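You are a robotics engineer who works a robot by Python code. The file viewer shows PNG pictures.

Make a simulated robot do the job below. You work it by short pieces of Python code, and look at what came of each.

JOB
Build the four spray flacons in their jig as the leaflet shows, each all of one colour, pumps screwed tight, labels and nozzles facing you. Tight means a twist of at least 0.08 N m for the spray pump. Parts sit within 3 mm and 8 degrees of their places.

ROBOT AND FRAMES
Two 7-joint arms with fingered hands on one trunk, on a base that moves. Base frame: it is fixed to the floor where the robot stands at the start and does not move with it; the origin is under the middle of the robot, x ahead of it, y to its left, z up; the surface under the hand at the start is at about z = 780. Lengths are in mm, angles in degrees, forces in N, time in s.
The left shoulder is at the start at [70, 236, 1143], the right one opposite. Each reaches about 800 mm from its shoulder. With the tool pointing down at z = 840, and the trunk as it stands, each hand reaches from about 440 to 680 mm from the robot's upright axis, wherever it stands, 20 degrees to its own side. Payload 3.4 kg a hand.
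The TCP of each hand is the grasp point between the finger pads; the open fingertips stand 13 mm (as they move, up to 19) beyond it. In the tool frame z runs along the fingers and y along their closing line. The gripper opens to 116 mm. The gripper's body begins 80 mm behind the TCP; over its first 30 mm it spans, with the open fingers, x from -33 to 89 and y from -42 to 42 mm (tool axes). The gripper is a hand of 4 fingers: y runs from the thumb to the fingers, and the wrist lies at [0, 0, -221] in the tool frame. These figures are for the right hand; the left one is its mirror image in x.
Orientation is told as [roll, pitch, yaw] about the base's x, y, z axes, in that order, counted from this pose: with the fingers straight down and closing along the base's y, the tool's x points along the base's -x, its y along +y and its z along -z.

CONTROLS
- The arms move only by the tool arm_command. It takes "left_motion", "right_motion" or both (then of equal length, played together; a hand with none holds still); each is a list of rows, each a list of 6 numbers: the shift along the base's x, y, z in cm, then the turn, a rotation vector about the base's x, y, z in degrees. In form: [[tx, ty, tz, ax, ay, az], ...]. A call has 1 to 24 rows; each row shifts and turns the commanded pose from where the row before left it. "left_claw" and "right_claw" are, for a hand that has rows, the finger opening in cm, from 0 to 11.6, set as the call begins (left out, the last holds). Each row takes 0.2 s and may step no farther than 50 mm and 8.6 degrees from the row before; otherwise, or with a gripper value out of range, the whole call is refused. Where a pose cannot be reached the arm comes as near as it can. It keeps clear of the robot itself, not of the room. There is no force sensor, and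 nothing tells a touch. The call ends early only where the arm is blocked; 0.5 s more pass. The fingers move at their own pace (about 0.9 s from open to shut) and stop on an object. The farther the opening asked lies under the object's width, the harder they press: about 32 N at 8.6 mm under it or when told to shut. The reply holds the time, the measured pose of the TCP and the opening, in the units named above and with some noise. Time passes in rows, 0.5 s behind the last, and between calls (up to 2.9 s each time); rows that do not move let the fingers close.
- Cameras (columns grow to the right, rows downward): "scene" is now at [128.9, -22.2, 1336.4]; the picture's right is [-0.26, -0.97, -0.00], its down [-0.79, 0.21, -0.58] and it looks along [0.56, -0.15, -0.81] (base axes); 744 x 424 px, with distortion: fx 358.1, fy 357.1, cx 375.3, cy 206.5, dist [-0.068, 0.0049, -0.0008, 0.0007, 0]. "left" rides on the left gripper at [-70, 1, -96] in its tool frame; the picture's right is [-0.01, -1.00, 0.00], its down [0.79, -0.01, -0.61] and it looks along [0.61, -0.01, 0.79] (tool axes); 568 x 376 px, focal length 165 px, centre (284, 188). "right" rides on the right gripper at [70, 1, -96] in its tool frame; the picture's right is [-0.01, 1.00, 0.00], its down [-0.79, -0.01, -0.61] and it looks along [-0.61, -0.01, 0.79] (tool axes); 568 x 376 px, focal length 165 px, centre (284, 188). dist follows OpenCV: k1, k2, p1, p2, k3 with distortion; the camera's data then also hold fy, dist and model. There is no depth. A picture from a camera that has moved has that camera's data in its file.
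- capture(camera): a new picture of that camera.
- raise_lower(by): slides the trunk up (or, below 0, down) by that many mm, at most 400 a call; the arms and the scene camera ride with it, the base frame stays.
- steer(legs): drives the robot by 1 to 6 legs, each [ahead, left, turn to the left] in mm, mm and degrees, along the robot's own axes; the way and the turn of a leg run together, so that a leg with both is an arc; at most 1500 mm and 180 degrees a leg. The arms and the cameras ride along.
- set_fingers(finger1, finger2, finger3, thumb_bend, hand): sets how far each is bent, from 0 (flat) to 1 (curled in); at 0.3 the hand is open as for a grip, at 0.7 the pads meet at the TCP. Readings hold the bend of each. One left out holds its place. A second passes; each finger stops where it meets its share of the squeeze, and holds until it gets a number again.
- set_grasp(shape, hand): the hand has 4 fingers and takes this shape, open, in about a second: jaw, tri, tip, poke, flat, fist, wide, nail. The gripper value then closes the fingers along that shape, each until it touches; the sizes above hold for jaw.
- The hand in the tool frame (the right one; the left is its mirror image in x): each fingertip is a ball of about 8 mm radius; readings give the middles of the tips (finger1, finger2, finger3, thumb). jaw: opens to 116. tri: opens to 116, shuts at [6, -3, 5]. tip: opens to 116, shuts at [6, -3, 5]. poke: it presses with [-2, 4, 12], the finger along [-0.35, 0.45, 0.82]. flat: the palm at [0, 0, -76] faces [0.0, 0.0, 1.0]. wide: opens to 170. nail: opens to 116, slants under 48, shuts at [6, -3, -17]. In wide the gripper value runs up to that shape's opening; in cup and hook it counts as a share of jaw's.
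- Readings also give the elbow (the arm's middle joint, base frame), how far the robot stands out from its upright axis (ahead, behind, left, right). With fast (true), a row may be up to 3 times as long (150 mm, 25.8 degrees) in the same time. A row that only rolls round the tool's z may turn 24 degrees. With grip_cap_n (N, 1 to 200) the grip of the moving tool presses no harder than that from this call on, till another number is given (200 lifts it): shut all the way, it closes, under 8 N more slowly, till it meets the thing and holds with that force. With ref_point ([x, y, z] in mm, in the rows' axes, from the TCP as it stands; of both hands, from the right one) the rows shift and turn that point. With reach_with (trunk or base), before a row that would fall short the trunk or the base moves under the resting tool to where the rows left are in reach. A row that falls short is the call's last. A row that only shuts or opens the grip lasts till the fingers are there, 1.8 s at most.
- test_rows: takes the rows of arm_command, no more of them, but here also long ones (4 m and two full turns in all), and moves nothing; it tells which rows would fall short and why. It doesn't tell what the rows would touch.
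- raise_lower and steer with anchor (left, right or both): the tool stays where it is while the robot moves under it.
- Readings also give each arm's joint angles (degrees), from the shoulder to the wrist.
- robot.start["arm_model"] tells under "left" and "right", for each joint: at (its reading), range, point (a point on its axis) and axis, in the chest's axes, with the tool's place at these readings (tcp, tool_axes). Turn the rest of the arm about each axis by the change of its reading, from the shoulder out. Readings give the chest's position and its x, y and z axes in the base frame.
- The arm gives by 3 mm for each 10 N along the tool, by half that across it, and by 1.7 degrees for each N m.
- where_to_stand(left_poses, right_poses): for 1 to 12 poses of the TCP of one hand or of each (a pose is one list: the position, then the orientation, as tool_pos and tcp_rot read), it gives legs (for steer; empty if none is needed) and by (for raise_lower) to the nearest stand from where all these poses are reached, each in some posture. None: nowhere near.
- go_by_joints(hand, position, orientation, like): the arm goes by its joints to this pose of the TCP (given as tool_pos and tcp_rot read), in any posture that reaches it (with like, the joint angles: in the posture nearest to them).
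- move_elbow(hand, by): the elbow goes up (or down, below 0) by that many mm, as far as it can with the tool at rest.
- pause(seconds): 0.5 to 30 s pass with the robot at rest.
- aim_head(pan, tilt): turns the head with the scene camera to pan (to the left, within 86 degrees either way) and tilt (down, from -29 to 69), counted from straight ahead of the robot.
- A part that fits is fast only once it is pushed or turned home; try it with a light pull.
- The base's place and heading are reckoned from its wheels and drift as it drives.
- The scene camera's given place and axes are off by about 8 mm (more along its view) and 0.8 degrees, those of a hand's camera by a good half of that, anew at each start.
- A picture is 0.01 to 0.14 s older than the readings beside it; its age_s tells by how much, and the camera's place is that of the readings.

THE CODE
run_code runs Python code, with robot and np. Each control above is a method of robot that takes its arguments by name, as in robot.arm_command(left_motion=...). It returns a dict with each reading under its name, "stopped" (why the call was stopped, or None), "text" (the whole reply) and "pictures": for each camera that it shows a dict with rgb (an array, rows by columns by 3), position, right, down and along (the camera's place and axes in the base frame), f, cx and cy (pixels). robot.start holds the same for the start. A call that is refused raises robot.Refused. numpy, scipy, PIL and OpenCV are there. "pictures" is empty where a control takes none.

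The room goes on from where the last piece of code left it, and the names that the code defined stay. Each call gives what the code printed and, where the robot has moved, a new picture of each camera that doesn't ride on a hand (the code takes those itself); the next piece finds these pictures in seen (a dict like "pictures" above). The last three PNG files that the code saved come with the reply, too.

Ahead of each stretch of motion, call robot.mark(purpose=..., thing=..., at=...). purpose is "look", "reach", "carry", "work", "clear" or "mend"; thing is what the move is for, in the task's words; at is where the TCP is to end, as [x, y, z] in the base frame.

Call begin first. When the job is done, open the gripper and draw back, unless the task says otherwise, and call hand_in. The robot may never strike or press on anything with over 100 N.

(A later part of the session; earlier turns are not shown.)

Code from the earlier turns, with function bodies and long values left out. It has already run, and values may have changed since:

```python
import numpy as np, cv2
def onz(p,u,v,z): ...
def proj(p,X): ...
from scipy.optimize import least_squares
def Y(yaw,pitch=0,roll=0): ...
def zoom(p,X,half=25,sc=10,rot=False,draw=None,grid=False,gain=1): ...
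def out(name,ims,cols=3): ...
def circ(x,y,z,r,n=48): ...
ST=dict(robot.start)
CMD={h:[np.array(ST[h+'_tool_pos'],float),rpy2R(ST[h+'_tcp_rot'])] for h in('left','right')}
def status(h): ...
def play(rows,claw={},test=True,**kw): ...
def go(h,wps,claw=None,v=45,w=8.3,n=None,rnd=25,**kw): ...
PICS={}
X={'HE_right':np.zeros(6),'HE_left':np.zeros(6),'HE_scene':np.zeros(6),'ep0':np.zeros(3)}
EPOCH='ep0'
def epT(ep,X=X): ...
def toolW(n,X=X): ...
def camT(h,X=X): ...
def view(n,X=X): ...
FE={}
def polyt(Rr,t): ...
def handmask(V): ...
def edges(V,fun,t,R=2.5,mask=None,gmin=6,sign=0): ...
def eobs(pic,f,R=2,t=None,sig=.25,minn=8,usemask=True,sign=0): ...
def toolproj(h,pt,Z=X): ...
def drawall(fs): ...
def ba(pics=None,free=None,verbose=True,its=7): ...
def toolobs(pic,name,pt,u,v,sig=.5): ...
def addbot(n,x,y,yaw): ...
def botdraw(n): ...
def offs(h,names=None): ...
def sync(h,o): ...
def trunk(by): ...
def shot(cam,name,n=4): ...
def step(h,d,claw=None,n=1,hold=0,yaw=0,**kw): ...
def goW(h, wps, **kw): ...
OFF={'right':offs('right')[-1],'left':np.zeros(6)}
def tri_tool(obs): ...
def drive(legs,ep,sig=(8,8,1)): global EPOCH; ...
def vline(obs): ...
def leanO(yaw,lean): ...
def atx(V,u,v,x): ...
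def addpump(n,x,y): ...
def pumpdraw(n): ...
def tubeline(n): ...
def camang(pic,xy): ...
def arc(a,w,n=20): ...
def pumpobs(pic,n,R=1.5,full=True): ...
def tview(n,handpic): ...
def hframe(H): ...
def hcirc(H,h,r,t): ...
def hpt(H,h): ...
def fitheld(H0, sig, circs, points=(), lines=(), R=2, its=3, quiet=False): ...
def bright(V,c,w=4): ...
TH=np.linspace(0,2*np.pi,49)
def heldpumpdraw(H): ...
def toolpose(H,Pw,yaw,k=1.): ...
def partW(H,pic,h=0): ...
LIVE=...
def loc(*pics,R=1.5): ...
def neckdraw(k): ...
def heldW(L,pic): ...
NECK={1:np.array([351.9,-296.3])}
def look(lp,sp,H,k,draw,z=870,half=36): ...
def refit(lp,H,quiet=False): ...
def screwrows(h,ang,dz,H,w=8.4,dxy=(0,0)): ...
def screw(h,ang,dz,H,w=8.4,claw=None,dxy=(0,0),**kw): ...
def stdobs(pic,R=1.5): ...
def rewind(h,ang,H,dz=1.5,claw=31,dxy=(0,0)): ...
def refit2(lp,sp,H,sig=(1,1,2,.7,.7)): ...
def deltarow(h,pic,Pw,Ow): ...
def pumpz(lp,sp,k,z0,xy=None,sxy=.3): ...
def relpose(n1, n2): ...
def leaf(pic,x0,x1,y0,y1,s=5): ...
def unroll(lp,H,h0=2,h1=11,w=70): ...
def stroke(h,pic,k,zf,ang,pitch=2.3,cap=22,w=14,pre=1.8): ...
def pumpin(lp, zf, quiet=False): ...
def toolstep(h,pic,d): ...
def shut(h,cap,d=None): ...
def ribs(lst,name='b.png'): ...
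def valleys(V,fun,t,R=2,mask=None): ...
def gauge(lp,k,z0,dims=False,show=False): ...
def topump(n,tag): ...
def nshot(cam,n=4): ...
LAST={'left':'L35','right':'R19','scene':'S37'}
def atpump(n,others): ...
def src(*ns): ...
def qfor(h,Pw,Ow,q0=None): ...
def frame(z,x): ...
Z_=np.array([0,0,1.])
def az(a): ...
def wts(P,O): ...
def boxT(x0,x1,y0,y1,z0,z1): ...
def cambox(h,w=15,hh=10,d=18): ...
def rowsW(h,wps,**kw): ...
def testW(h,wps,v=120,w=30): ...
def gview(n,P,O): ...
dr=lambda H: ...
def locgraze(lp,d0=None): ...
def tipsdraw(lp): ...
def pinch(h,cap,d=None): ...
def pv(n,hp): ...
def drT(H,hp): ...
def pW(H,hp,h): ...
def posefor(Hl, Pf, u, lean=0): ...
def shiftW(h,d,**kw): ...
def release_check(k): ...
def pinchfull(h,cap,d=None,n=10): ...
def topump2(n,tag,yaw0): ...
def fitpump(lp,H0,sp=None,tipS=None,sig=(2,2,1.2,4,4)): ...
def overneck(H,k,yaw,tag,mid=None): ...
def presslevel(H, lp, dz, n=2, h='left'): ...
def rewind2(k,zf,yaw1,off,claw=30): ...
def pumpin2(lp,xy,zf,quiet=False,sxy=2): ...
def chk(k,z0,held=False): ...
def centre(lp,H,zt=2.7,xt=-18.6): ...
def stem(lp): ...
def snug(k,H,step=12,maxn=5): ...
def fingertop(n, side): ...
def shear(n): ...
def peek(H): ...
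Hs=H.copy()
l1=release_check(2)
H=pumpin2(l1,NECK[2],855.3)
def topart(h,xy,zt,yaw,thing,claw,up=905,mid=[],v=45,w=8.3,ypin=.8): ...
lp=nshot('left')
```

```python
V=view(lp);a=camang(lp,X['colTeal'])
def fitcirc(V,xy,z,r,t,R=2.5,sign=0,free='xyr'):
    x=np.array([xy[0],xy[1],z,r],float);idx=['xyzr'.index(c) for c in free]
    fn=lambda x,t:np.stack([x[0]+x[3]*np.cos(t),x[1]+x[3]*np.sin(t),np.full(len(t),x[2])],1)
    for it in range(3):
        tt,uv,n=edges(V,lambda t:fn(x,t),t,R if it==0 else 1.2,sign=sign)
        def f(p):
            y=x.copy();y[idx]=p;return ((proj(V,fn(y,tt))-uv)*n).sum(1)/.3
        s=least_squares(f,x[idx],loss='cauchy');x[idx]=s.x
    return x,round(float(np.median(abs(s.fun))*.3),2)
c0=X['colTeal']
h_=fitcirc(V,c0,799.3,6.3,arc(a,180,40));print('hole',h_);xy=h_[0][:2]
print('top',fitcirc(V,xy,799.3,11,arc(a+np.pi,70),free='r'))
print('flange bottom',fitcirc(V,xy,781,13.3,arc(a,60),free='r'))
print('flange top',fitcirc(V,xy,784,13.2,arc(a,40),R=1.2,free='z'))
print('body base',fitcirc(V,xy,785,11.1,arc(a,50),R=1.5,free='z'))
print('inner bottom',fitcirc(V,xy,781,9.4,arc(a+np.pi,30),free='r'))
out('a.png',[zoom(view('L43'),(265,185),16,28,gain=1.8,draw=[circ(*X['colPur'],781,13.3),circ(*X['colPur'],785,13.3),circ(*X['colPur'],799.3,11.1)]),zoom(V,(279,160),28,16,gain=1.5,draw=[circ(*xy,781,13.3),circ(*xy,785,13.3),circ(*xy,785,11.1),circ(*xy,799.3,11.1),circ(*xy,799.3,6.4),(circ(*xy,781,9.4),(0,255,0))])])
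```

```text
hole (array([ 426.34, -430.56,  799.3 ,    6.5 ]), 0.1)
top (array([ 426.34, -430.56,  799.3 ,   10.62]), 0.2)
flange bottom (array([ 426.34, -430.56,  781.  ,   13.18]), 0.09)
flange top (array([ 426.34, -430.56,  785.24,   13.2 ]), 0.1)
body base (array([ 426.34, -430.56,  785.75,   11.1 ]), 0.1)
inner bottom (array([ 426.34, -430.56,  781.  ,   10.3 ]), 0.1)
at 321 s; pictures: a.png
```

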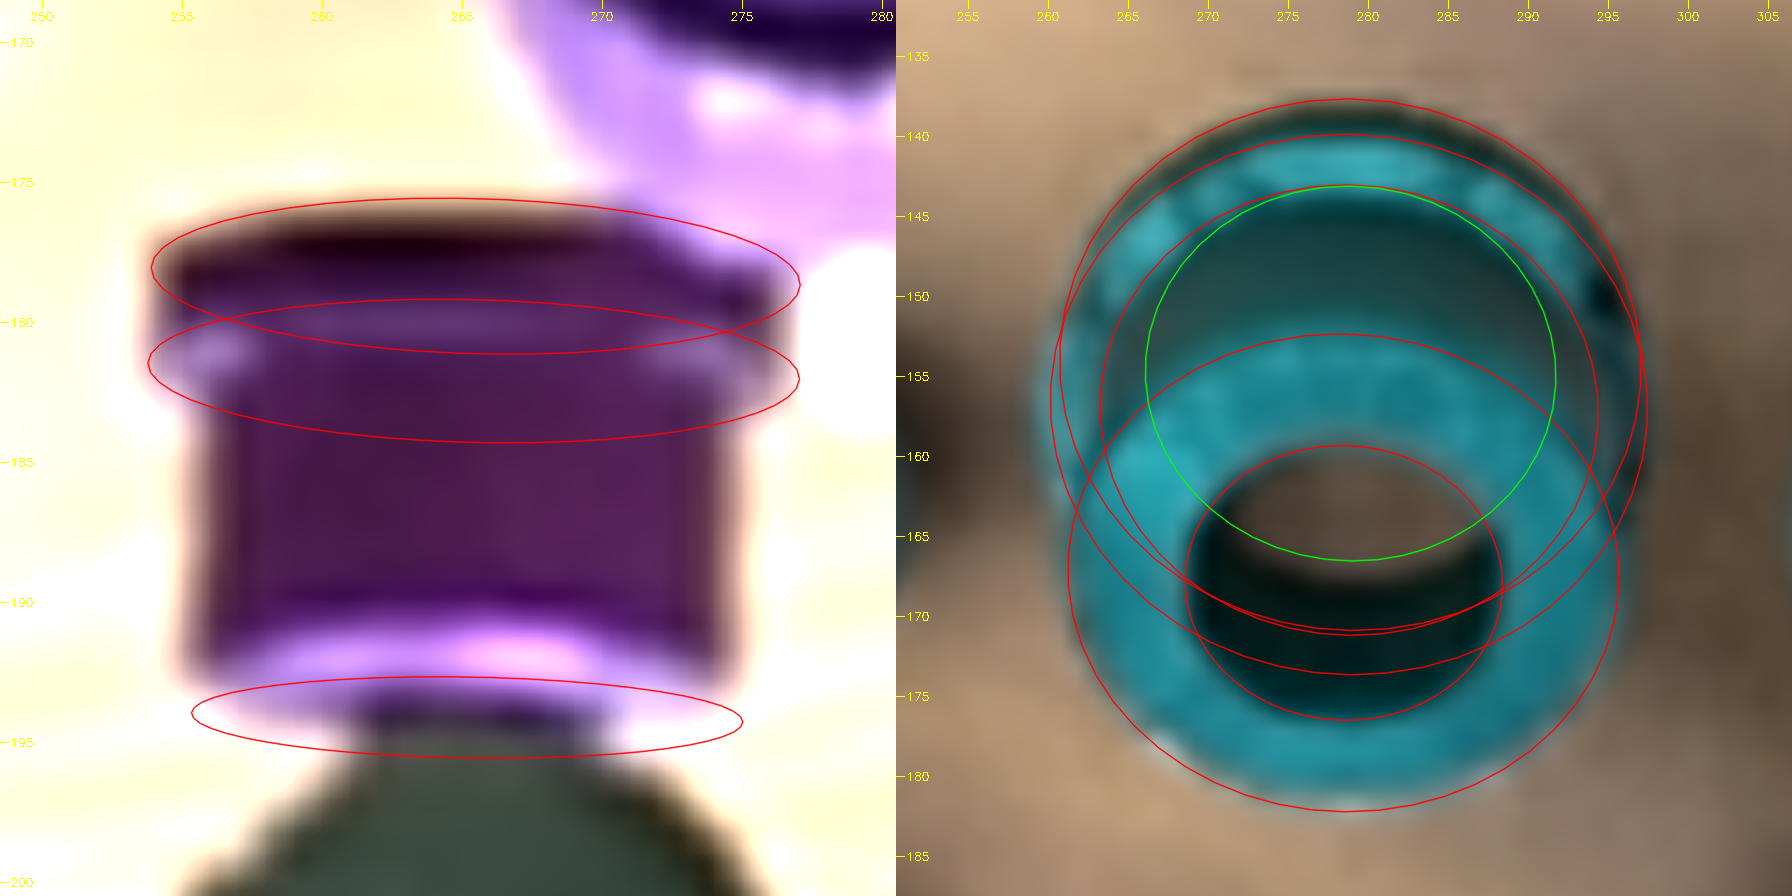

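```python
def coldraw(H): return [hcirc(H,0,13.18,TH),hcirc(H,18.3,6.5,TH),hcirc(H,18.3,10.62,TH)]
def fitcol(lp,H0,sig=(2,2,.3,.3,.3),sp=None,R=2.5):
    VL=tview(lp,lp);a=np.pi if PICS[lp]['cam']=='left' else 0
    cs=[(VL,0,13.18,arc(a,55)),(VL,18.3,6.5,arc(a,180,40)),(VL,18.3,10.62,arc(a+np.pi,45))]
    if sp:
        VS=tview(sp,lp);b=np.arctan2(*(VS['position'][:2]-np.array(H0[:2]))[::-1])
        cs+=[(VS,0,13.18,arc(b,45))]
    H=fitheld(np.array(H0,float),np.array(sig),cs,R=R,its=4,quiet=True)
    print(lp,'collar',H,'pinch',hpt(H,H[2]-4),'tips',PICS[lp]['tips'][[0,3]].round(1).tolist());return H
def ontable(lp,xy,z=781):
    P,O=toolW(lp);up=O.T@Z_;return np.r_[O.T@(np.r_[xy[:2],z]-P),np.degrees(up[:2])]
H=fitcol(lp,ontable(lp,xy))
e=hpt(H,12.3);d=toolstep('left',lp,[e[0]+18.8,e[1]-.8,e[2]-4.0]);print(d)
LIVE.remove('colTealH')
pinchfull('left',16,d*.8,n=10)
lp=nshot('left');loc(lp);H=fitcol(lp,ontable(lp,xy),sig=(2,2,.3,1,1))
out('a.png',[zoom(view(lp),(279,160),36,10,draw=heldW(coldraw(H),lp)+tipsdraw(lp),gain=1.3)])
```

```text
L134 collar [-18.24   0.35  16.79   0.05  -0.27] pinch [-18.23   0.29   4.  ] tips [[-19.1, 25.4, 4.0], [-18.4, -26.9, 5.3]]
[ 0.23  0.72 -0.49]
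left pos [ 444.2 -419.3  798. ] rot [  -0.1    0.2 -149.7] w 11.5 | meas-cmd [ 1.59 -0.58  1.19] [0.29, 0.18, 0.38] 
   q [  84.9   -4.1  -95.2   64.1  -92.6   83.4 -156.2] elbow [ 378.  -123.  1053.2] chest [   3.2 -221.  1082.3] t 323.8
   tips [[-18.9, 17.7, 3.6], [19.0, 7.0, 4.0], [19.0, -4.4, 3.9], [-19.4, -14.6, 4.4]]
L135 d [-0.02 -0.46 -0.38  0.01  0.09  0.07] med 0.18 ['jigtop', 'capPink']
L135 collar [-19.37   0.93  15.14  -0.03   0.12] pinch [-19.37   0.95   4.  ] tips [[-18.9, 17.7, 3.6], [-19.4, -14.6, 4.4]]
at 324 s; pictures: scene, a.png
```

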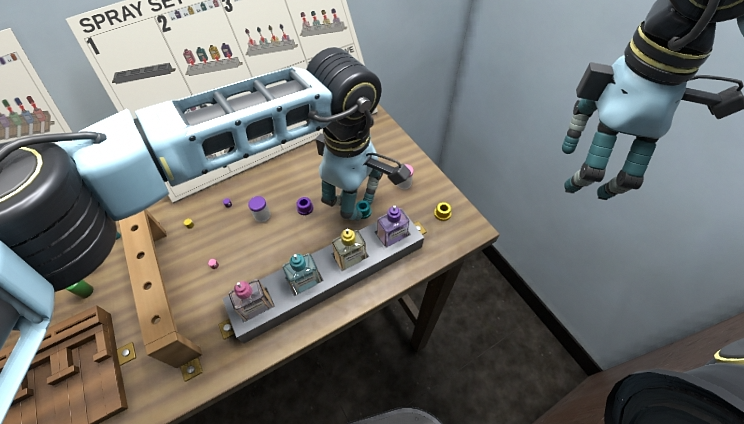

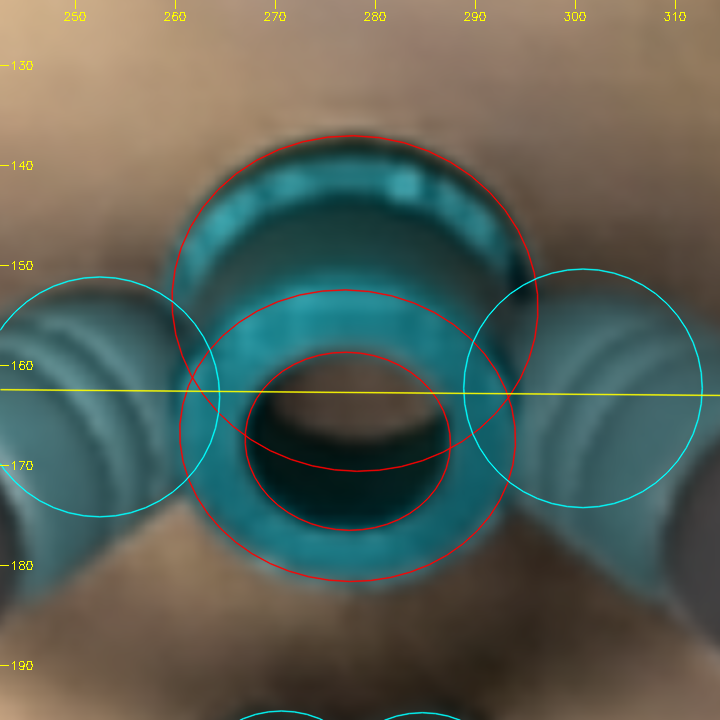

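```python
def carryto(h,H,k,zf,yaw,thing,up=908,mid=[],v=32,w=8.3,off=None):
    if off is not None: OFF[h]=np.array(off,float)
    P0=toolW(LAST[h])[0];P,O=toolpose(H,[*NECK[k],zf],yaw)
    robot.mark(purpose='carry',thing=thing,at=[float(a) for a in P])
    goW(h,[([P0[0],P0[1],P0[2]+25],None),([P0[0],P0[1],up],None)]+mid+[([P[0],P[1],max(up,P[2]+3)],O),(P,None)],v=v,w=w,rnd=22,**({'fast':True} if w>8.6 else {}))
    lp=nshot(h);sp=nshot('scene');loc(lp,sp);print(offs(h,[lp]));return lp,sp
def pumpW(k,xy=None):
    xy=NECK[k] if xy is None else xy
    return [(circ(*xy,855.3,9.1),(0,0,255)),(circ(*xy,868.3,9.1),(0,0,255)),(circ(*xy,873,6.1),(0,0,255)),(circ(*xy,880.7,1.9),(0,0,255))]
def look2(lp,sp,L,k,z=880,c=(279,152)):
    out('a.png',[zoom(view(lp),c,40,12,draw=L,gain=1.2),zoom(view(sp),(*NECK[k],z),30,16,draw=L,gain=1.2)])
k=1
lp,sp=carryto('left',H,1,885,-150,'teal collar',up=915,off=[.5,-1.2,.5,.3,.35,.4])
H=fitcol(lp,H,sig=(1,1,1,1.5,1.5),sp=sp);print(partW(H,lp),NECK[1])
look2(lp,sp,heldW(coldraw(H),lp)+pumpW(1),1)
```

```text
left pos [ 366.8 -286.8  900.7] rot [   0.3    0.  -149.7] w 11.5 | meas-cmd [-0.68 -0.86  1.07] [0.15, 0.23, 0.48] 
   q [  93.8   25.9  -86.3  113.5  -85.1   93.3 -136.9] elbow [ 403.3   17.3 1101.5] chest [   3.2 -220.4 1082.3] t 326.3
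L136 d [ 0.78 -0.59  0.29 -0.03 -0.02 -0.04] med 0.17 ['jigtop', 'capPink']
S53 d [ 0.11 -0.03  0.16 -0.02 -0.02  0.  ] med 0.19 ['jigtop', 'capTeal', 'capPink', 'colPurH', 'colYelH', 'actPink', 'actYel', 'capPurN']
[[-0.33 -1.44  1.55  0.09  0.16  0.41]]
L136 collar [-19.55   1.04  14.4   -1.59   0.49] pinch [-19.84   1.13   4.  ] tips [[-18.9, 17.7, 3.6], [-19.4, -14.6, 4.4]]
[ 350.69 -297.56  886.78] [ 351.56 -297.08]
at 326 s; pictures: scene, a.png
```

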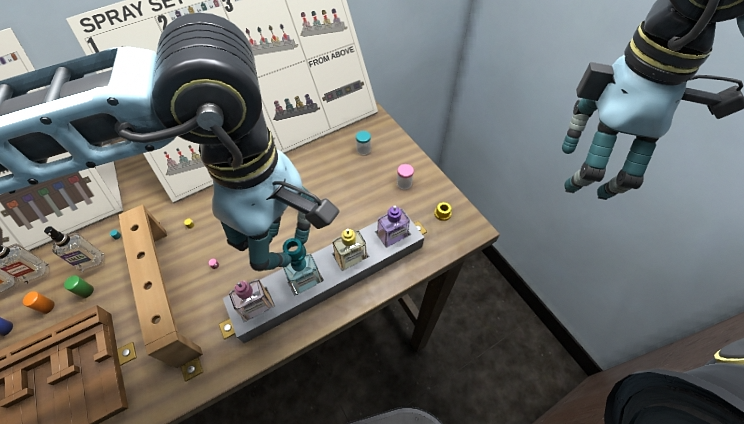

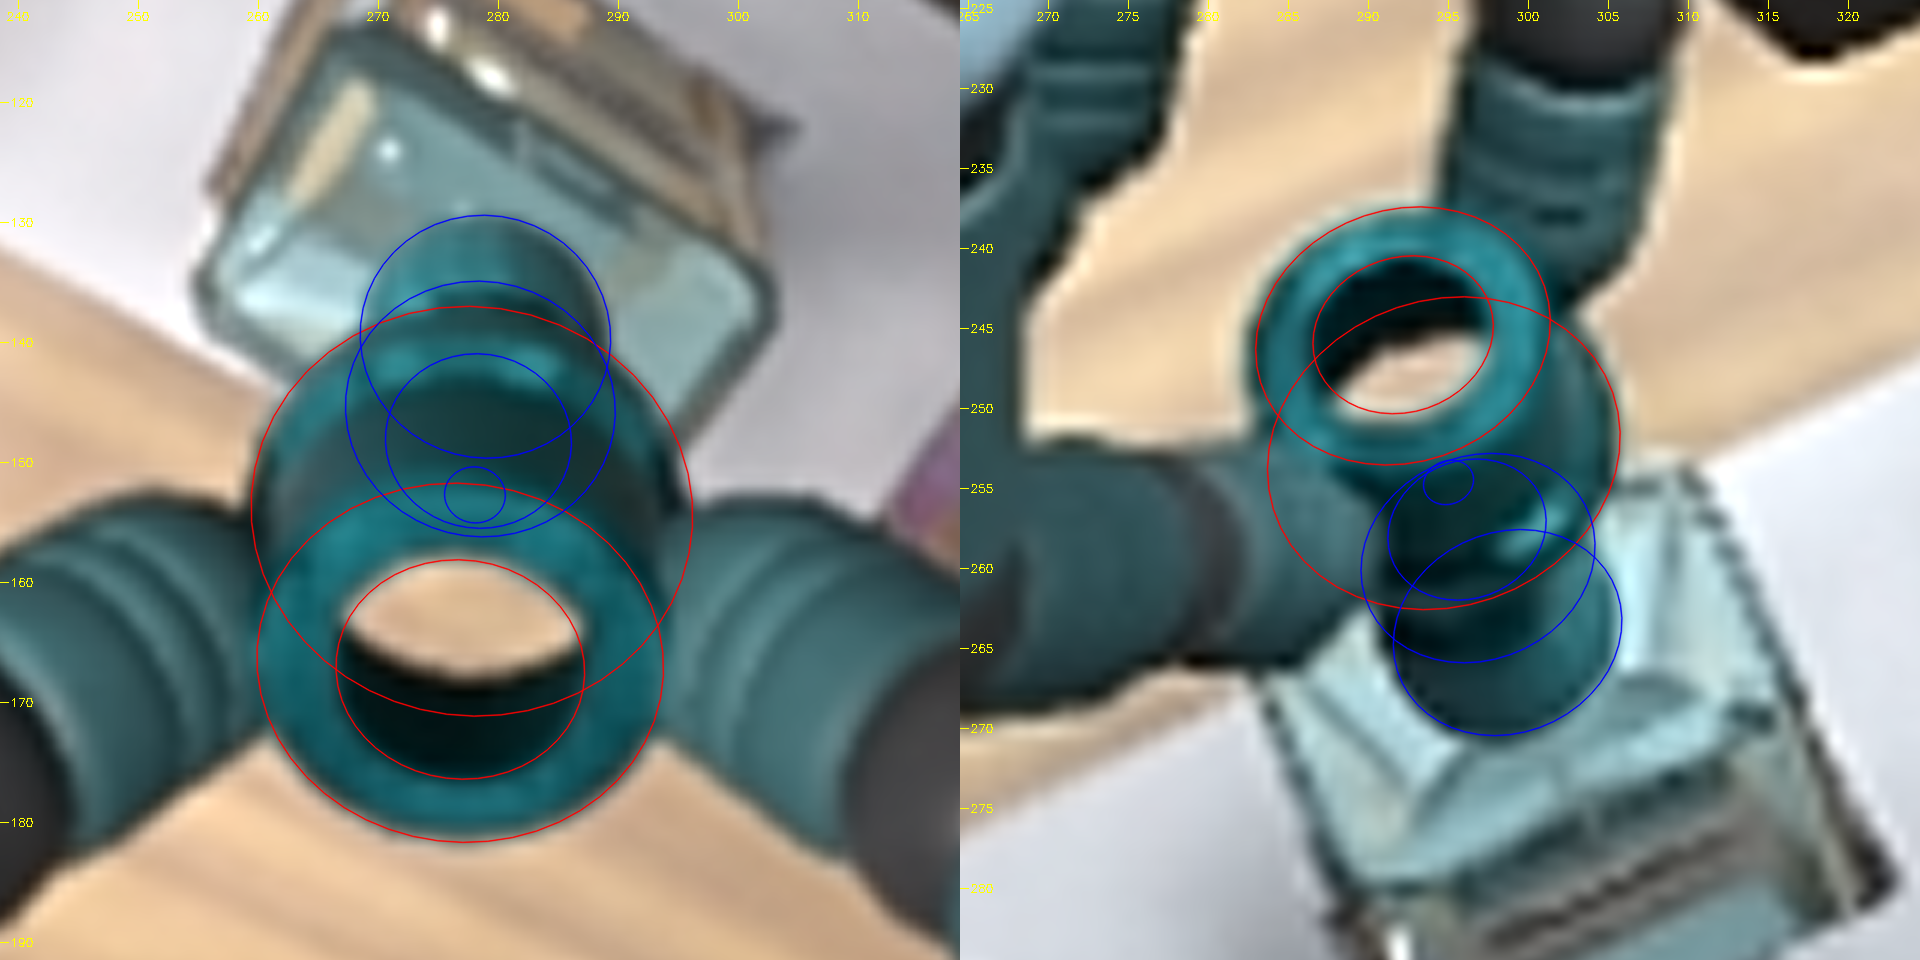

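```python
def fitcol(lp,H0,sig=(2,2,.3,.3,.3),sp=None,R=2.5,quiet=False):
    VL=tview(lp,lp);a=np.pi if PICS[lp]['cam']=='left' else 0
    cs=[(VL,0,13.18,arc(a,55)),(VL,18.3,6.5,arc(a,180,40))]
    if sp:
        VS=tview(sp,lp);b=np.arctan2(*(VS['position'][:2]-np.array(H0[:2]))[::-1])
        cs+=[(VS,18.3,6.5,arc(b,180,40))]*3
    H=fitheld(np.array(H0,float),np.array(sig),cs,R=R,its=4,quiet=True)
    if not quiet: print(lp,'collar',H,'pinch',hpt(H,H[2]-4),'tips',PICS[lp]['tips'][[0,3]].round(1).tolist())
    return H
H=fitcol(lp,[-19,1,16,0,0],sig=(1,1,1,1,1),sp=sp);print(partW(H,lp))
def pumpfoot(pics,xy,w=50):
    x=np.array(xy,float)
    fn=lambda x,t:np.stack([x[0]+9.1*np.cos(t),x[1]+9.1*np.sin(t),np.full(len(t),855.3)],1)
    for it in range(3):
        E=[(view(p),)+edges(view(p),lambda t:fn(x,t),arc(camang(p,x),w),1.5) for p in pics]
        x=least_squares(lambda y:np.concatenate([((proj(V,fn(y,tt))-uv)*n).sum(1)/.3 for V,tt,uv,n in E if len(tt)]+[(y-xy)/1.5]),x,loss='cauchy').x
    return x
print(pumpfoot([lp],NECK[1]),pumpfoot([sp],NECK[1]),pumpfoot([lp,sp],NECK[1]))
for s_ in ['S49','S44','S45']:
    print(s_,[onz(view(s_),*bright(view(s_),proj(view(s_),[*NECK[k_],880.7])[0],2),880.7)[:2].round(1).tolist() for k_ in (0,1,3)])
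print(NECK)
look2(lp,sp,heldW(coldraw(H),lp)+pumpW(1),1)
```

```text
L136 collar [-19.15   1.2   15.53  -0.97  -0.2 ] pinch [-19.34   1.16   4.  ] tips [[-18.9, 17.7, 3.6], [-19.4, -14.6, 4.4]]
[ 351.12 -297.5   885.65]
[ 351.67 -297.22] [ 351.29 -296.41] [ 351.55 -297.02]
S49 [[350.6, -224.6], [351.3, -297.1], [352.4, -440.1]]
S44 [[349.2, -224.0], [351.3, -297.3], [355.4, -442.1]]
S45 [[350.1, -227.1], [351.5, -297.1], [352.0, -440.4]]
{1: array([ 351.56, -297.08]), 3: array([ 352.7 , -440.48]), 0: array([ 350.91, -224.52]), 2: array([ 352.25, -369.53])}
at 326 s; pictures: a.png
```

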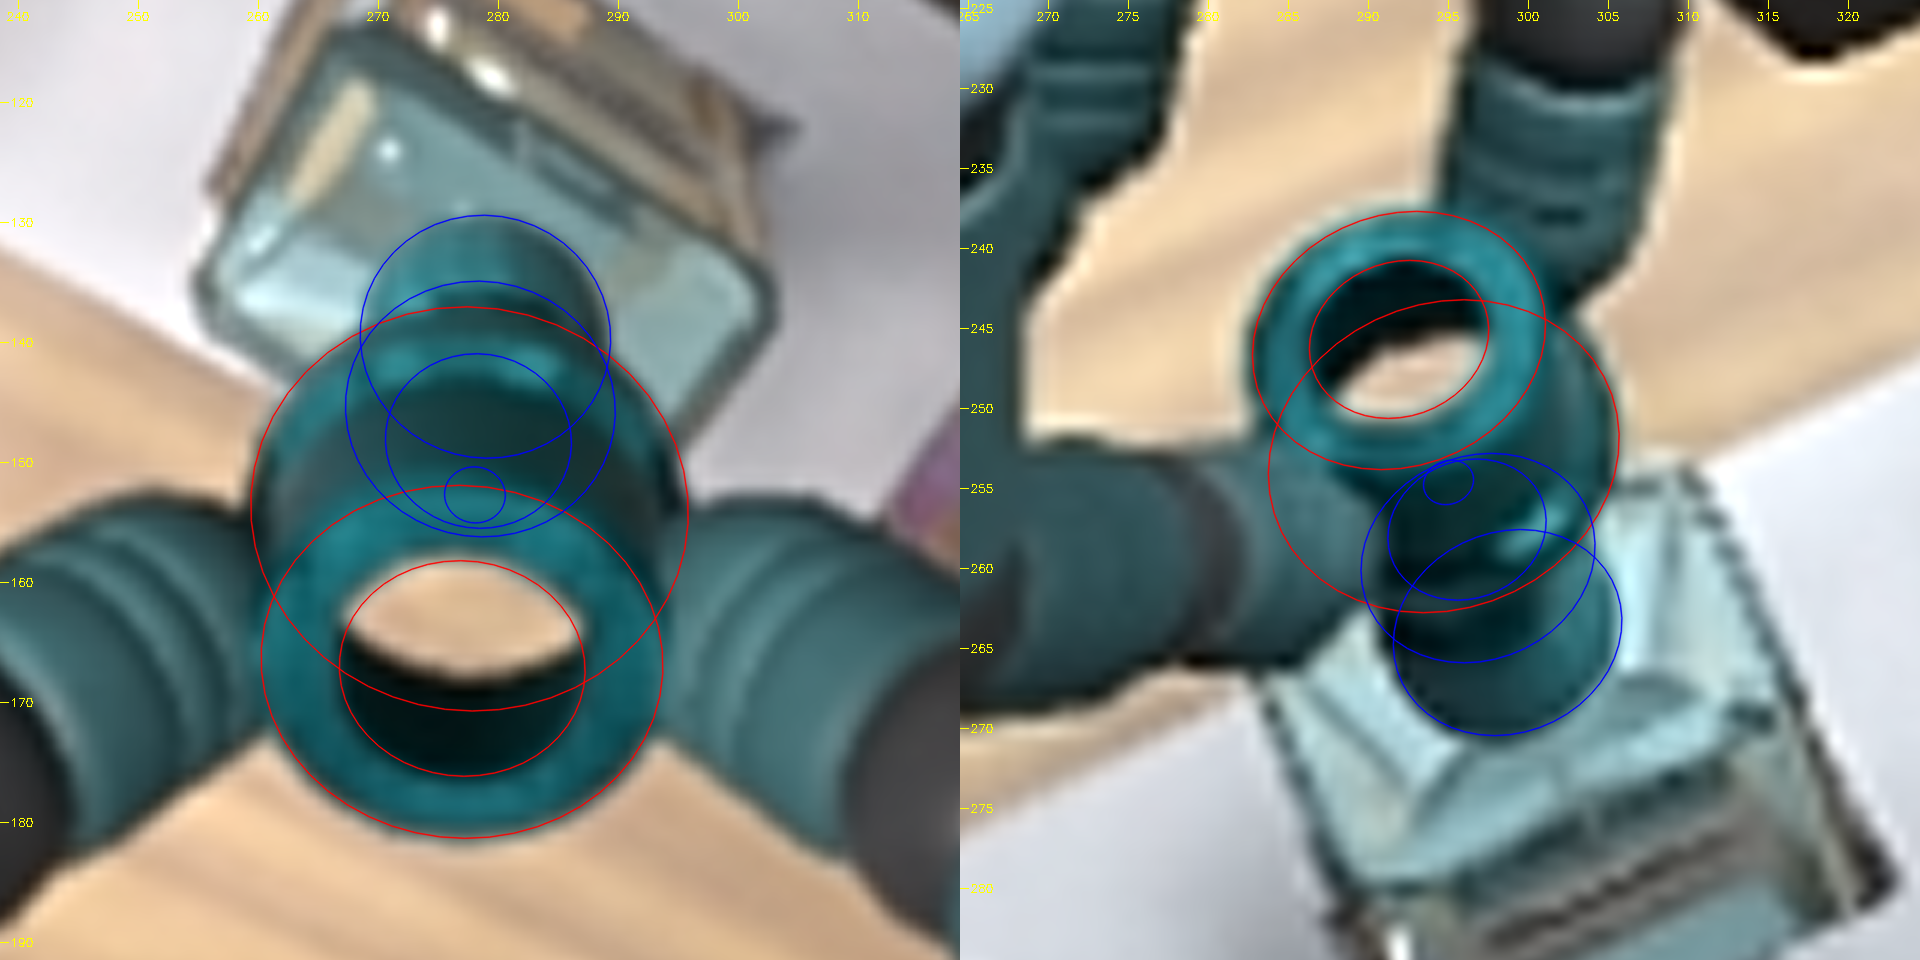

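```python
def lower(h,H,lp,k,z,v=8,g=.6,lead=2):
    t,R=epT(EPOCH);f=partW(H,lp);dd=R.T@np.r_[(NECK[k]-f[:2])*g,0];C0=CMD[h][0].copy()
    go(h,[(C0+dd+[0,0,-min(lead,(f[2]-z)/2)],None),(C0+dd+[0,0,z-f[2]],None)],v=v,rnd=1)
    lp=nshot(h);sp=nshot('scene');loc(lp,sp);print('offs',offs(h,[lp]),'foot',partW(H,lp),NECK[k],np.array(ST[h+'_fingertips'])[[0,3]].tolist());return lp,sp
lp,sp=lower('left',H,lp,1,870.5)
H=fitcol(lp,H,sig=(1,1,.4,1,1),sp=sp);print(partW(H,lp))
look2(lp,sp,heldW(coldraw(H),lp)+pumpW(1),1,870)
```

```text
left pos [ 369.  -286.4  885.3] rot [   0.2    0.  -149.7] w 11.5 | meas-cmd [ 1.25 -0.71  0.82] [0.24, 0.28, 0.48] 
   q [  92.4   26.   -87.7  113.7  -87.    92.1 -137. ] elbow [ 402.1   19.3 1096.1] chest [   3.2 -220.3 1082.3] t 327.1
L137 d [-0.34  0.23  0.1   0.02  0.02 -0.02] med 0.10 ['jigtop']
S54 d [-0.05 -0.2   0.16 -0.02 -0.03  0.  ] med 0.16 ['jigtop', 'capTeal', 'capPink', 'colPurH', 'colYelH', 'actPink', 'actYel', 'capPurN']
offs [[-0.17 -0.93  1.34  0.27  0.28  0.43]] foot [ 351.52 -296.7   870.29] [ 351.56 -297.08] [[-18.9, 17.7, 3.6], [-19.4, -14.6, 4.4]]
L137 collar [-19.43   1.19  15.32   0.89   0.3 ] pinch [-19.25   1.25   4.  ] tips [[-18.9, 17.7, 3.6], [-19.4, -14.6, 4.4]]
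[ 351.27 -296.82  870.5 ]
at 327 s; pictures: scene, a.png
```

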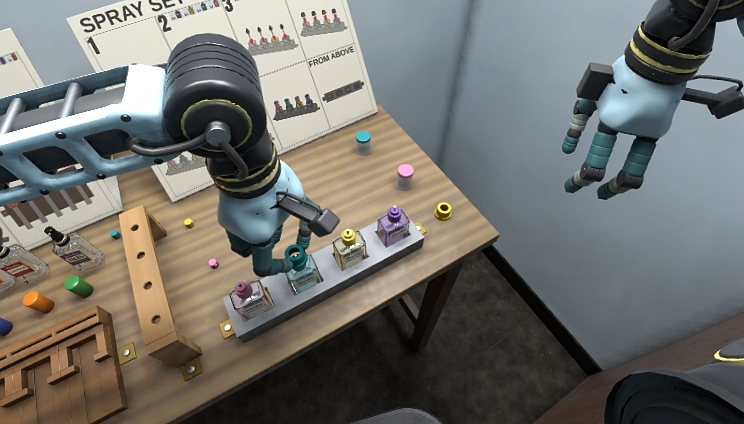

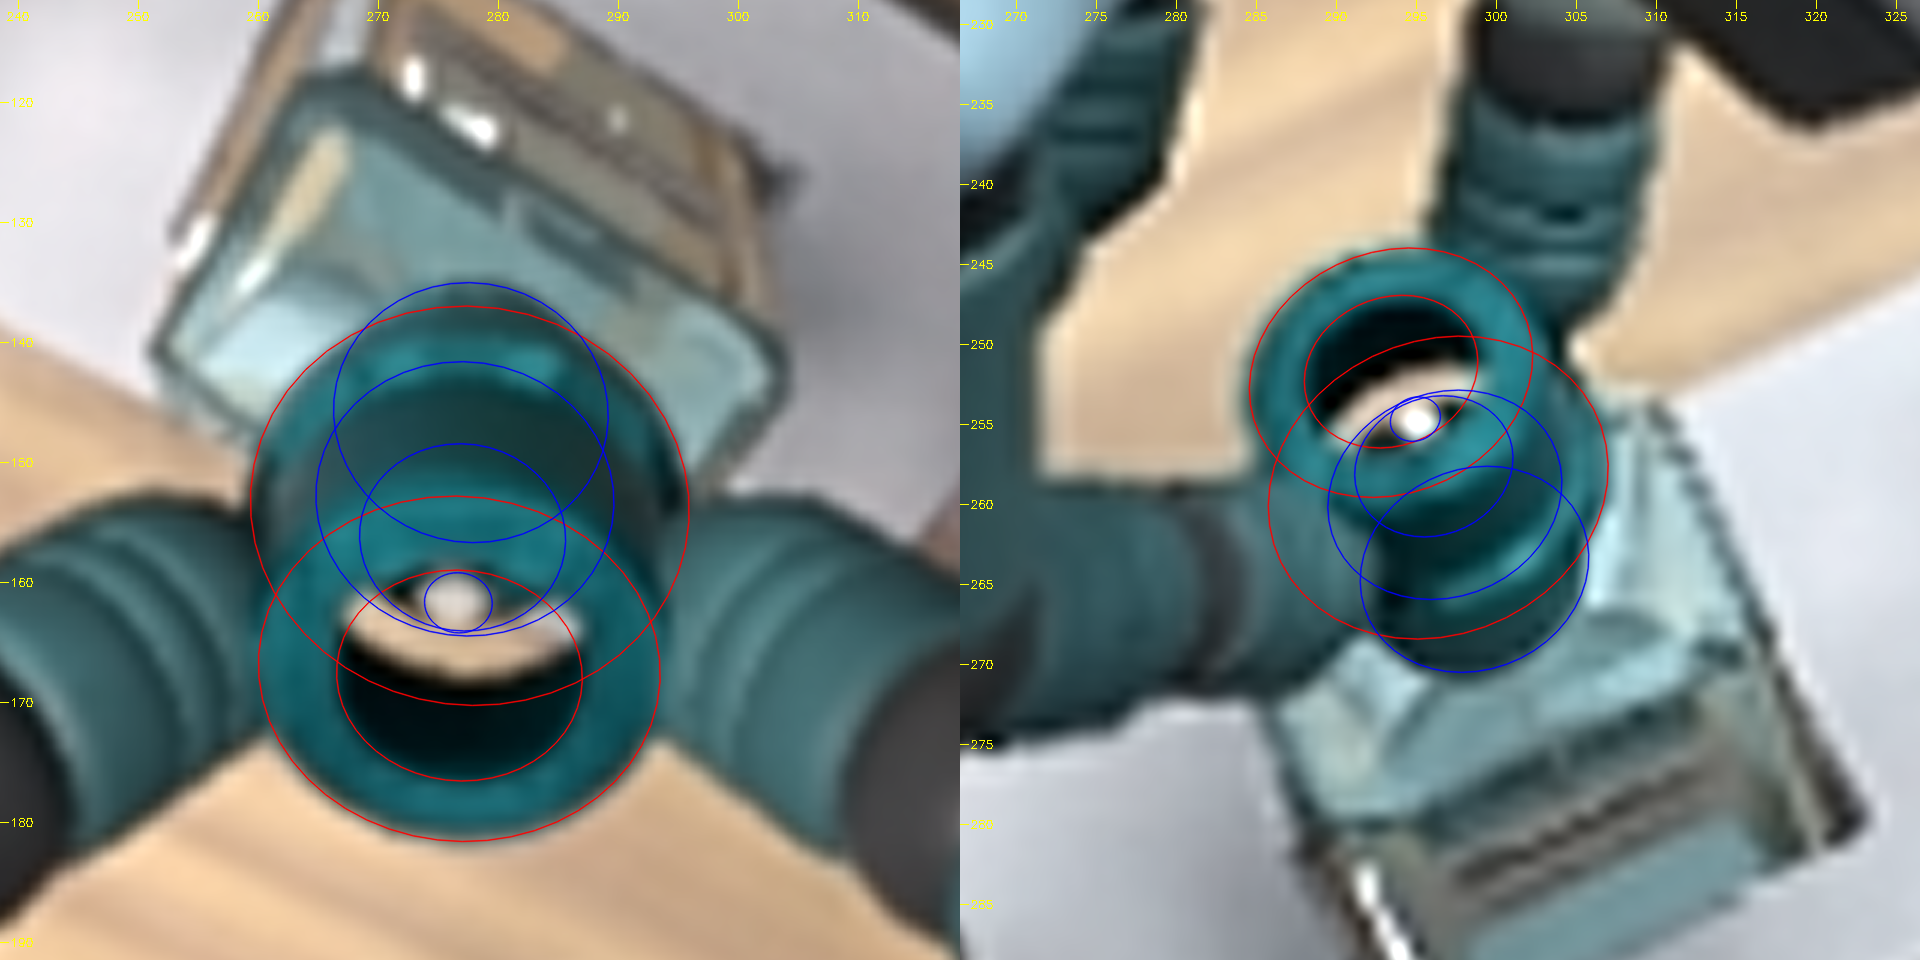

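```python
H=np.array([-19.2,1.2,15.6,0,0.1])
def holeW(lp,sp,xy,z0):
    # centre and height of the collar's top hole from both cameras
    x=np.r_[xy,z0];fn=lambda x,t:np.stack([x[0]+6.5*np.cos(t),x[1]+6.5*np.sin(t),np.full(len(t),x[2])],1)
    for it in range(3):
        E=[(view(p),)+edges(view(p),lambda t:fn(x,t),arc(0,180,36),2 if it==0 else 1.2) for p in (lp,sp)]
        x=least_squares(lambda y:np.concatenate([((proj(V,fn(y,tt))-uv)*n).sum(1)/.3 for V,tt,uv,n in E if len(tt)]),x,loss='cauchy').x
    return x
lp,sp=lower('left',H,lp,1,855,v=4,g=0)
H2=fitcol(lp,H,sig=(1,1,1,1,1));print(partW(H2,lp),holeW(lp,sp,NECK[1],874))
look2(lp,sp,heldW(coldraw(H),lp)+pumpW(1)[2:],1,870)
```

```text
left pos [ 367.4 -287.9  869.9] rot [   0.2    0.  -149.7] w 11.5 | meas-cmd [-0.35 -2.21  0.64] [0.24, 0.28, 0.48] 
   q [  91.6   26.   -90.   113.9  -88.7   89.9 -137. ] elbow [ 404.5   20.2 1091.4] chest [   4.  -218.7 1084.5] t 328.4
L138 d [ 0.05  0.    0.48  0.    0.   -0.04] med 0.09 ['jigtop']
S55 d [ 0.08 -0.12  0.24 -0.03 -0.01  0.01] med 0.11 ['jigtop', 'capTeal', 'capPink', 'colPurH', 'colYelH', 'actPink', 'actYel', 'actPur', 'capPurN']
offs [[-0.36 -2.23  1.02  0.23  0.27  0.45]] foot [ 351.28 -298.04  854.68] [ 351.56 -297.08] [[-18.9, 17.7, 3.6], [-19.4, -14.6, 4.4]]
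L138 collar [-18.08   1.23  19.37   3.53   0.47] pinch [-17.13   1.36   4.03] tips [[-18.9, 17.7, 3.6], [-19.4, -14.6, 4.4]]
[ 352.28 -297.51  850.92] [ 353.62 -296.04  868.49]
at 328 s; pictures: scene, a.png
```

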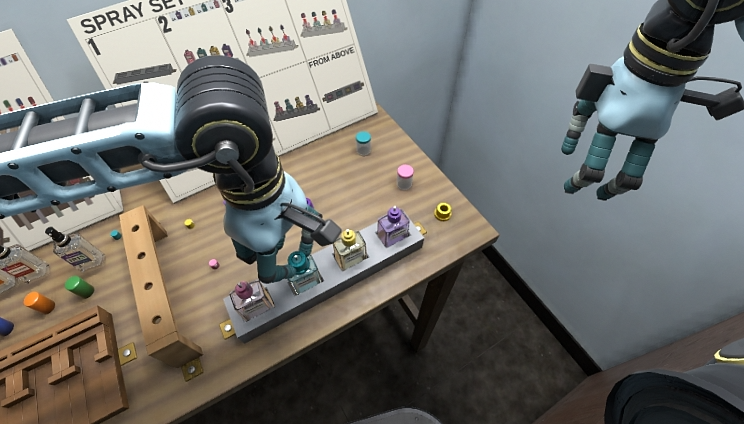

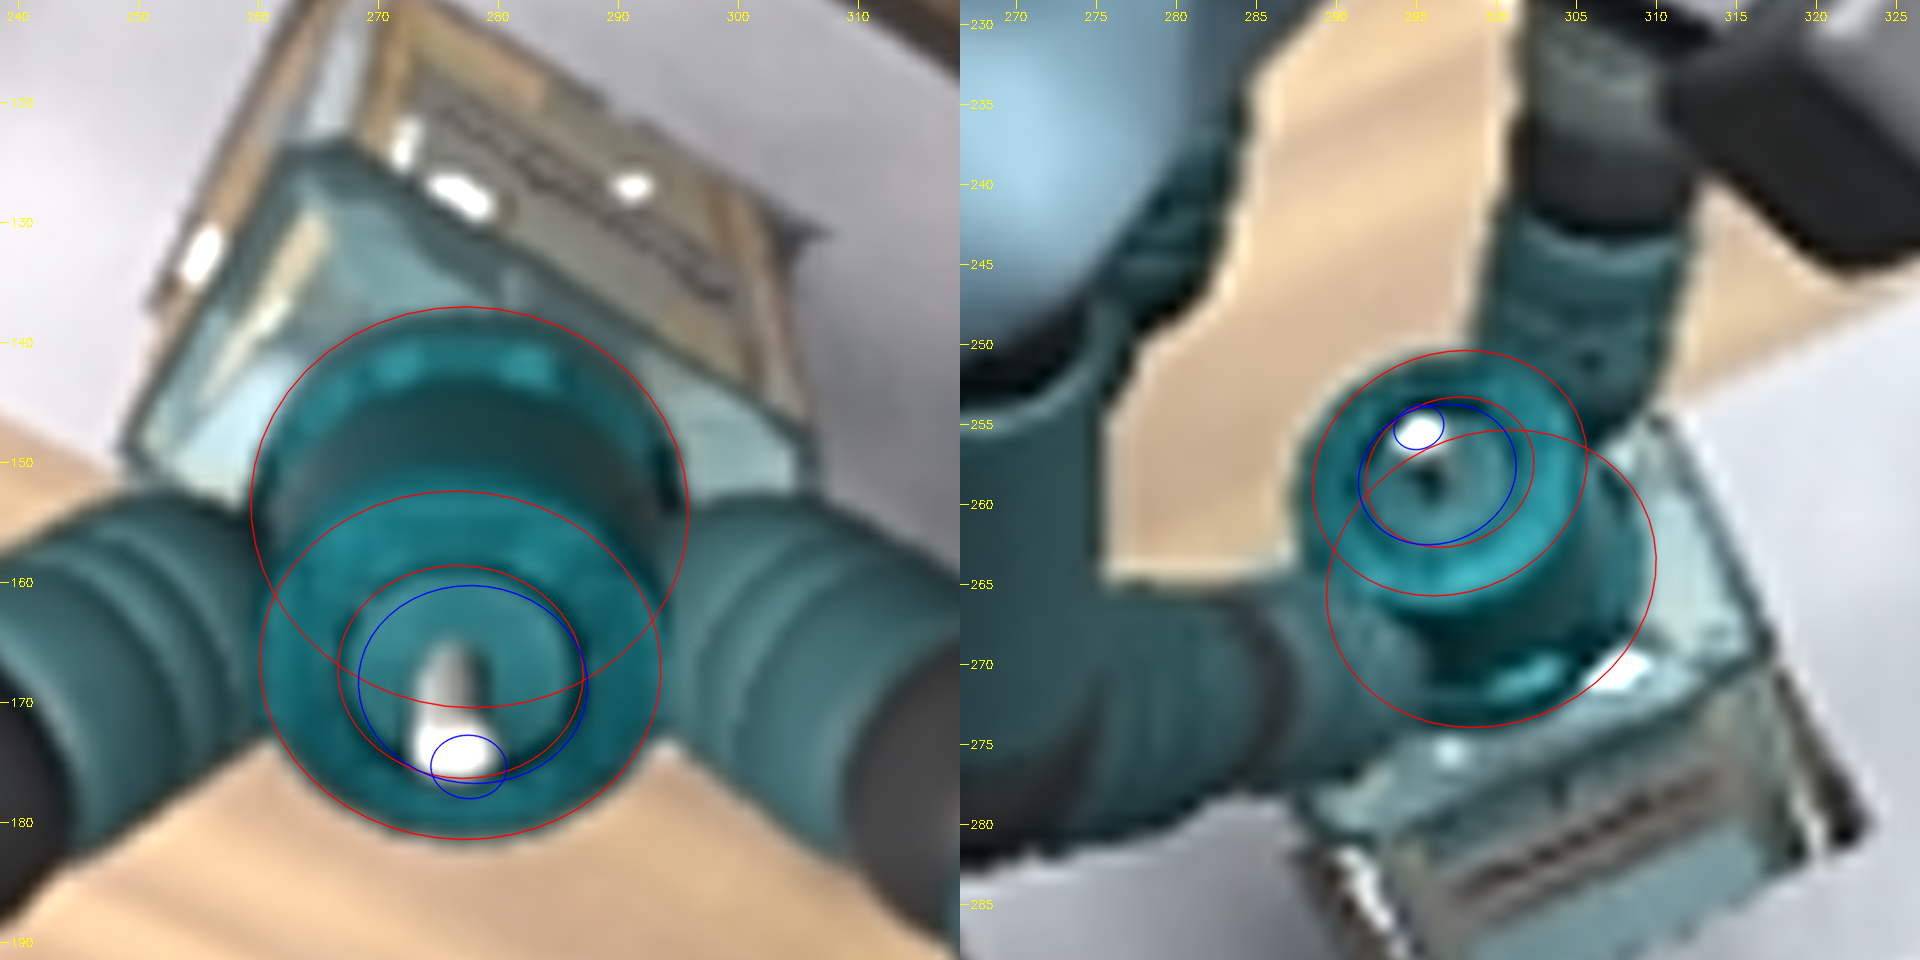

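```python
def press(h,dz,n=2,dxy=(0,0),**kw):
    play({h:[[dxy[0]/10/n,dxy[1]/10/n,dz/10/n,0,0,0.]]*n},{},**kw);status(h)
    lp=nshot(h);sp=nshot('scene');loc(lp,sp);print('offs',offs(h,[lp]),'TCP',toolW(lp)[0],np.array(ST[h+'_fingertips'])[[0,3]].tolist());return lp,sp
def stemrel(lp,H):
    # height of the stem's top above the held part's foot, if it is on the axis
    VL=tview(lp,lp);u,v=bright(VL,proj(VL,hpt(H,27))[0],5);hs=np.arange(15,40,.05);d=np.linalg.norm(proj(VL,hpt(H,hs))-[u,v],axis=1);return round(hs[d.argmin()],2),round(d.min(),2)
print(stemrel(lp,H))
robot.mark(purpose='work',thing='teal collar',at=[367.5,-287,865])
l0=lp
lp,sp=press('left',-4.5,3,dxy=(0,.6),grip_cap_n=24)
print(partW(H,lp),stemrel(lp,H))
look2(lp,sp,heldW(coldraw(H),lp)+pumpW(1)[2:],1,870)
```

```text
(np.float64(25.6), np.float64(0.63))
left pos [ 367.9 -285.9  866. ] rot [   0.3   -0.1 -149.7] w 12.3 | meas-cmd [ 0.15 -0.81  1.24] [0.1, 0.32, 0.48] 
   q [  91.2   26.2  -90.3  113.9  -89.2   89.6 -137.1] elbow [ 403.3   16.8 1090.8] chest [   3.7 -218.7 1084.6] t 329.2
L139 d [-0.16  0.22  0.12  0.02 -0.   -0.02] med 0.10 ['jigtop']
S56 d [-0.02 -0.13  0.25 -0.01 -0.03 -0.  ] med 0.16 ['jigtop', 'capTeal', 'capPink', 'colPurH', 'colYelH', 'actPink', 'actYel', 'actPur', 'capPurN']
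offs [[ 0.12 -0.88  1.82  0.16  0.27  0.46]] TCP [ 367.75 -285.39  866.59] [[-18.9, 17.7, 3.6], [-19.1, -14.8, 2.8]]
[ 351.77 -296.11  851.  ] (np.float64(27.8), np.float64(1.01))
at 329 s; pictures: scene, a.png
```

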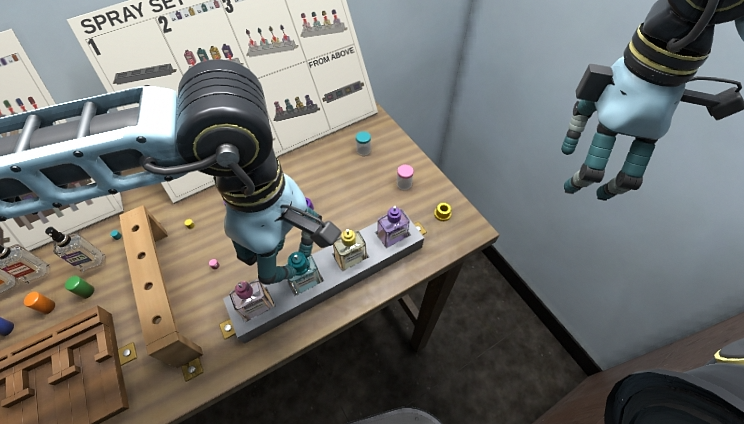

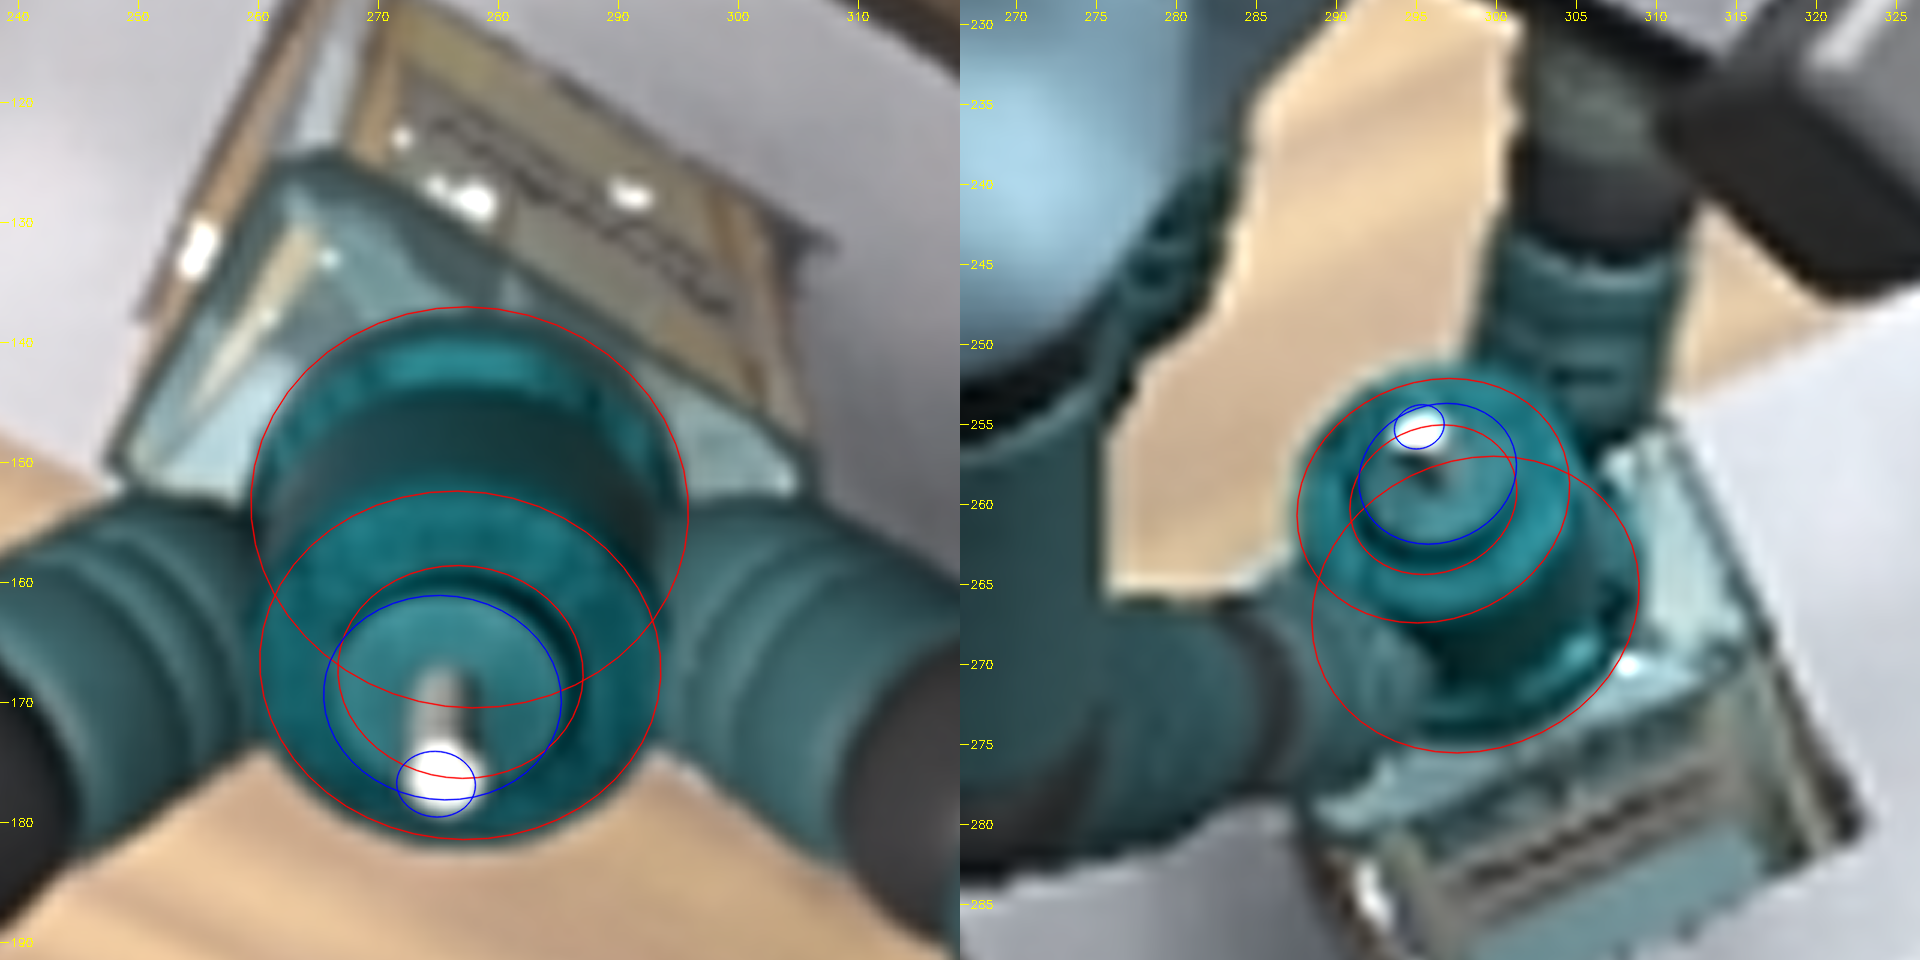

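```python
l0,s0=lp,sp
lp,sp=press('left',-4,2)
def coltop(lp,sp,xy,z0):
    # height of the collar from its flange and its top rim, both cameras
    x=np.r_[xy,z0];fn=lambda x,t,h,r:np.stack([x[0]+r*np.cos(t),x[1]+r*np.sin(t),np.full(len(t),x[2]+h)],1)
    for it in range(3):
        E=[]
        for p in (lp,sp):
            if p is None: continue
            a=camang(p,x)
            for h,r,t in((0,13.18,arc(a+(.5 if p[0]=='S' else 0),35)),(18.3,10.75,arc(a+np.pi+(-.5 if p[0]=='S' else 0),30))):
                E.append((view(p),h,r)+edges(view(p),lambda t:fn(x,t,h,r),t,2 if it==0 else 1.2))
        x=least_squares(lambda y:np.concatenate([((proj(V,fn(y,tt,h,r))-uv)*n).sum(1)/.3 for V,h,r,tt,uv,n in E if len(tt)]+[(y[:2]-xy)/.15]),x,loss='cauchy').x
    return x
def stemxy(lp):
    V=view(lp);return onz(V,*bright(V,proj(V,[*NECK[k],880.7])[0],4),880.7)[:2]
for a_,b_ in(('L138','S55'),(l0,s0),(lp,sp)): print(a_,stemxy(a_),coltop(a_,None,stemxy(a_),853))
look2(lp,sp,heldW(coldraw(H),lp)+pumpW(1)[2:],1,870)
```

```text
left pos [ 367.5 -286.2  864.1] rot [   0.6   -0.2 -149.8] w 12.4 | meas-cmd [-0.25 -1.11  3.34] [-0.21, 0.26, 0.38] 
   q [  90.9   26.5  -90.4  114.1  -89.5   89.1 -137.1] elbow [ 404.8   18.7 1090.2] chest [   2.8 -218.  1084.3] t 330.0
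L140 d [ 0.75 -0.1   0.05 -0.   -0.01 -0.02] med 0.10 ['jigtop']
S57 d [ 0.16 -0.14  0.21 -0.04 -0.    0.02] med 0.13 ['jigtop', 'capTeal', 'capPink', 'colPurH', 'colYelH', 'actPink', 'actYel', 'actPur', 'capPurN']
offs [[-0.1  -1.34  4.59 -0.19  0.28  0.48]] TCP [ 367.53 -285.84  865.35] [[-18.9, 17.7, 3.6], [-19.5, -14.2, 3.2]]
L138 [ 351.18 -298.45] [ 351.16 -298.01  855.12]
L139 [ 350.88 -297.1 ] [ 351.57 -296.22  852.2 ]
L140 [ 351.32 -297.01] [ 351.56 -296.93  851.98]
at 330 s; pictures: scene, a.png
```

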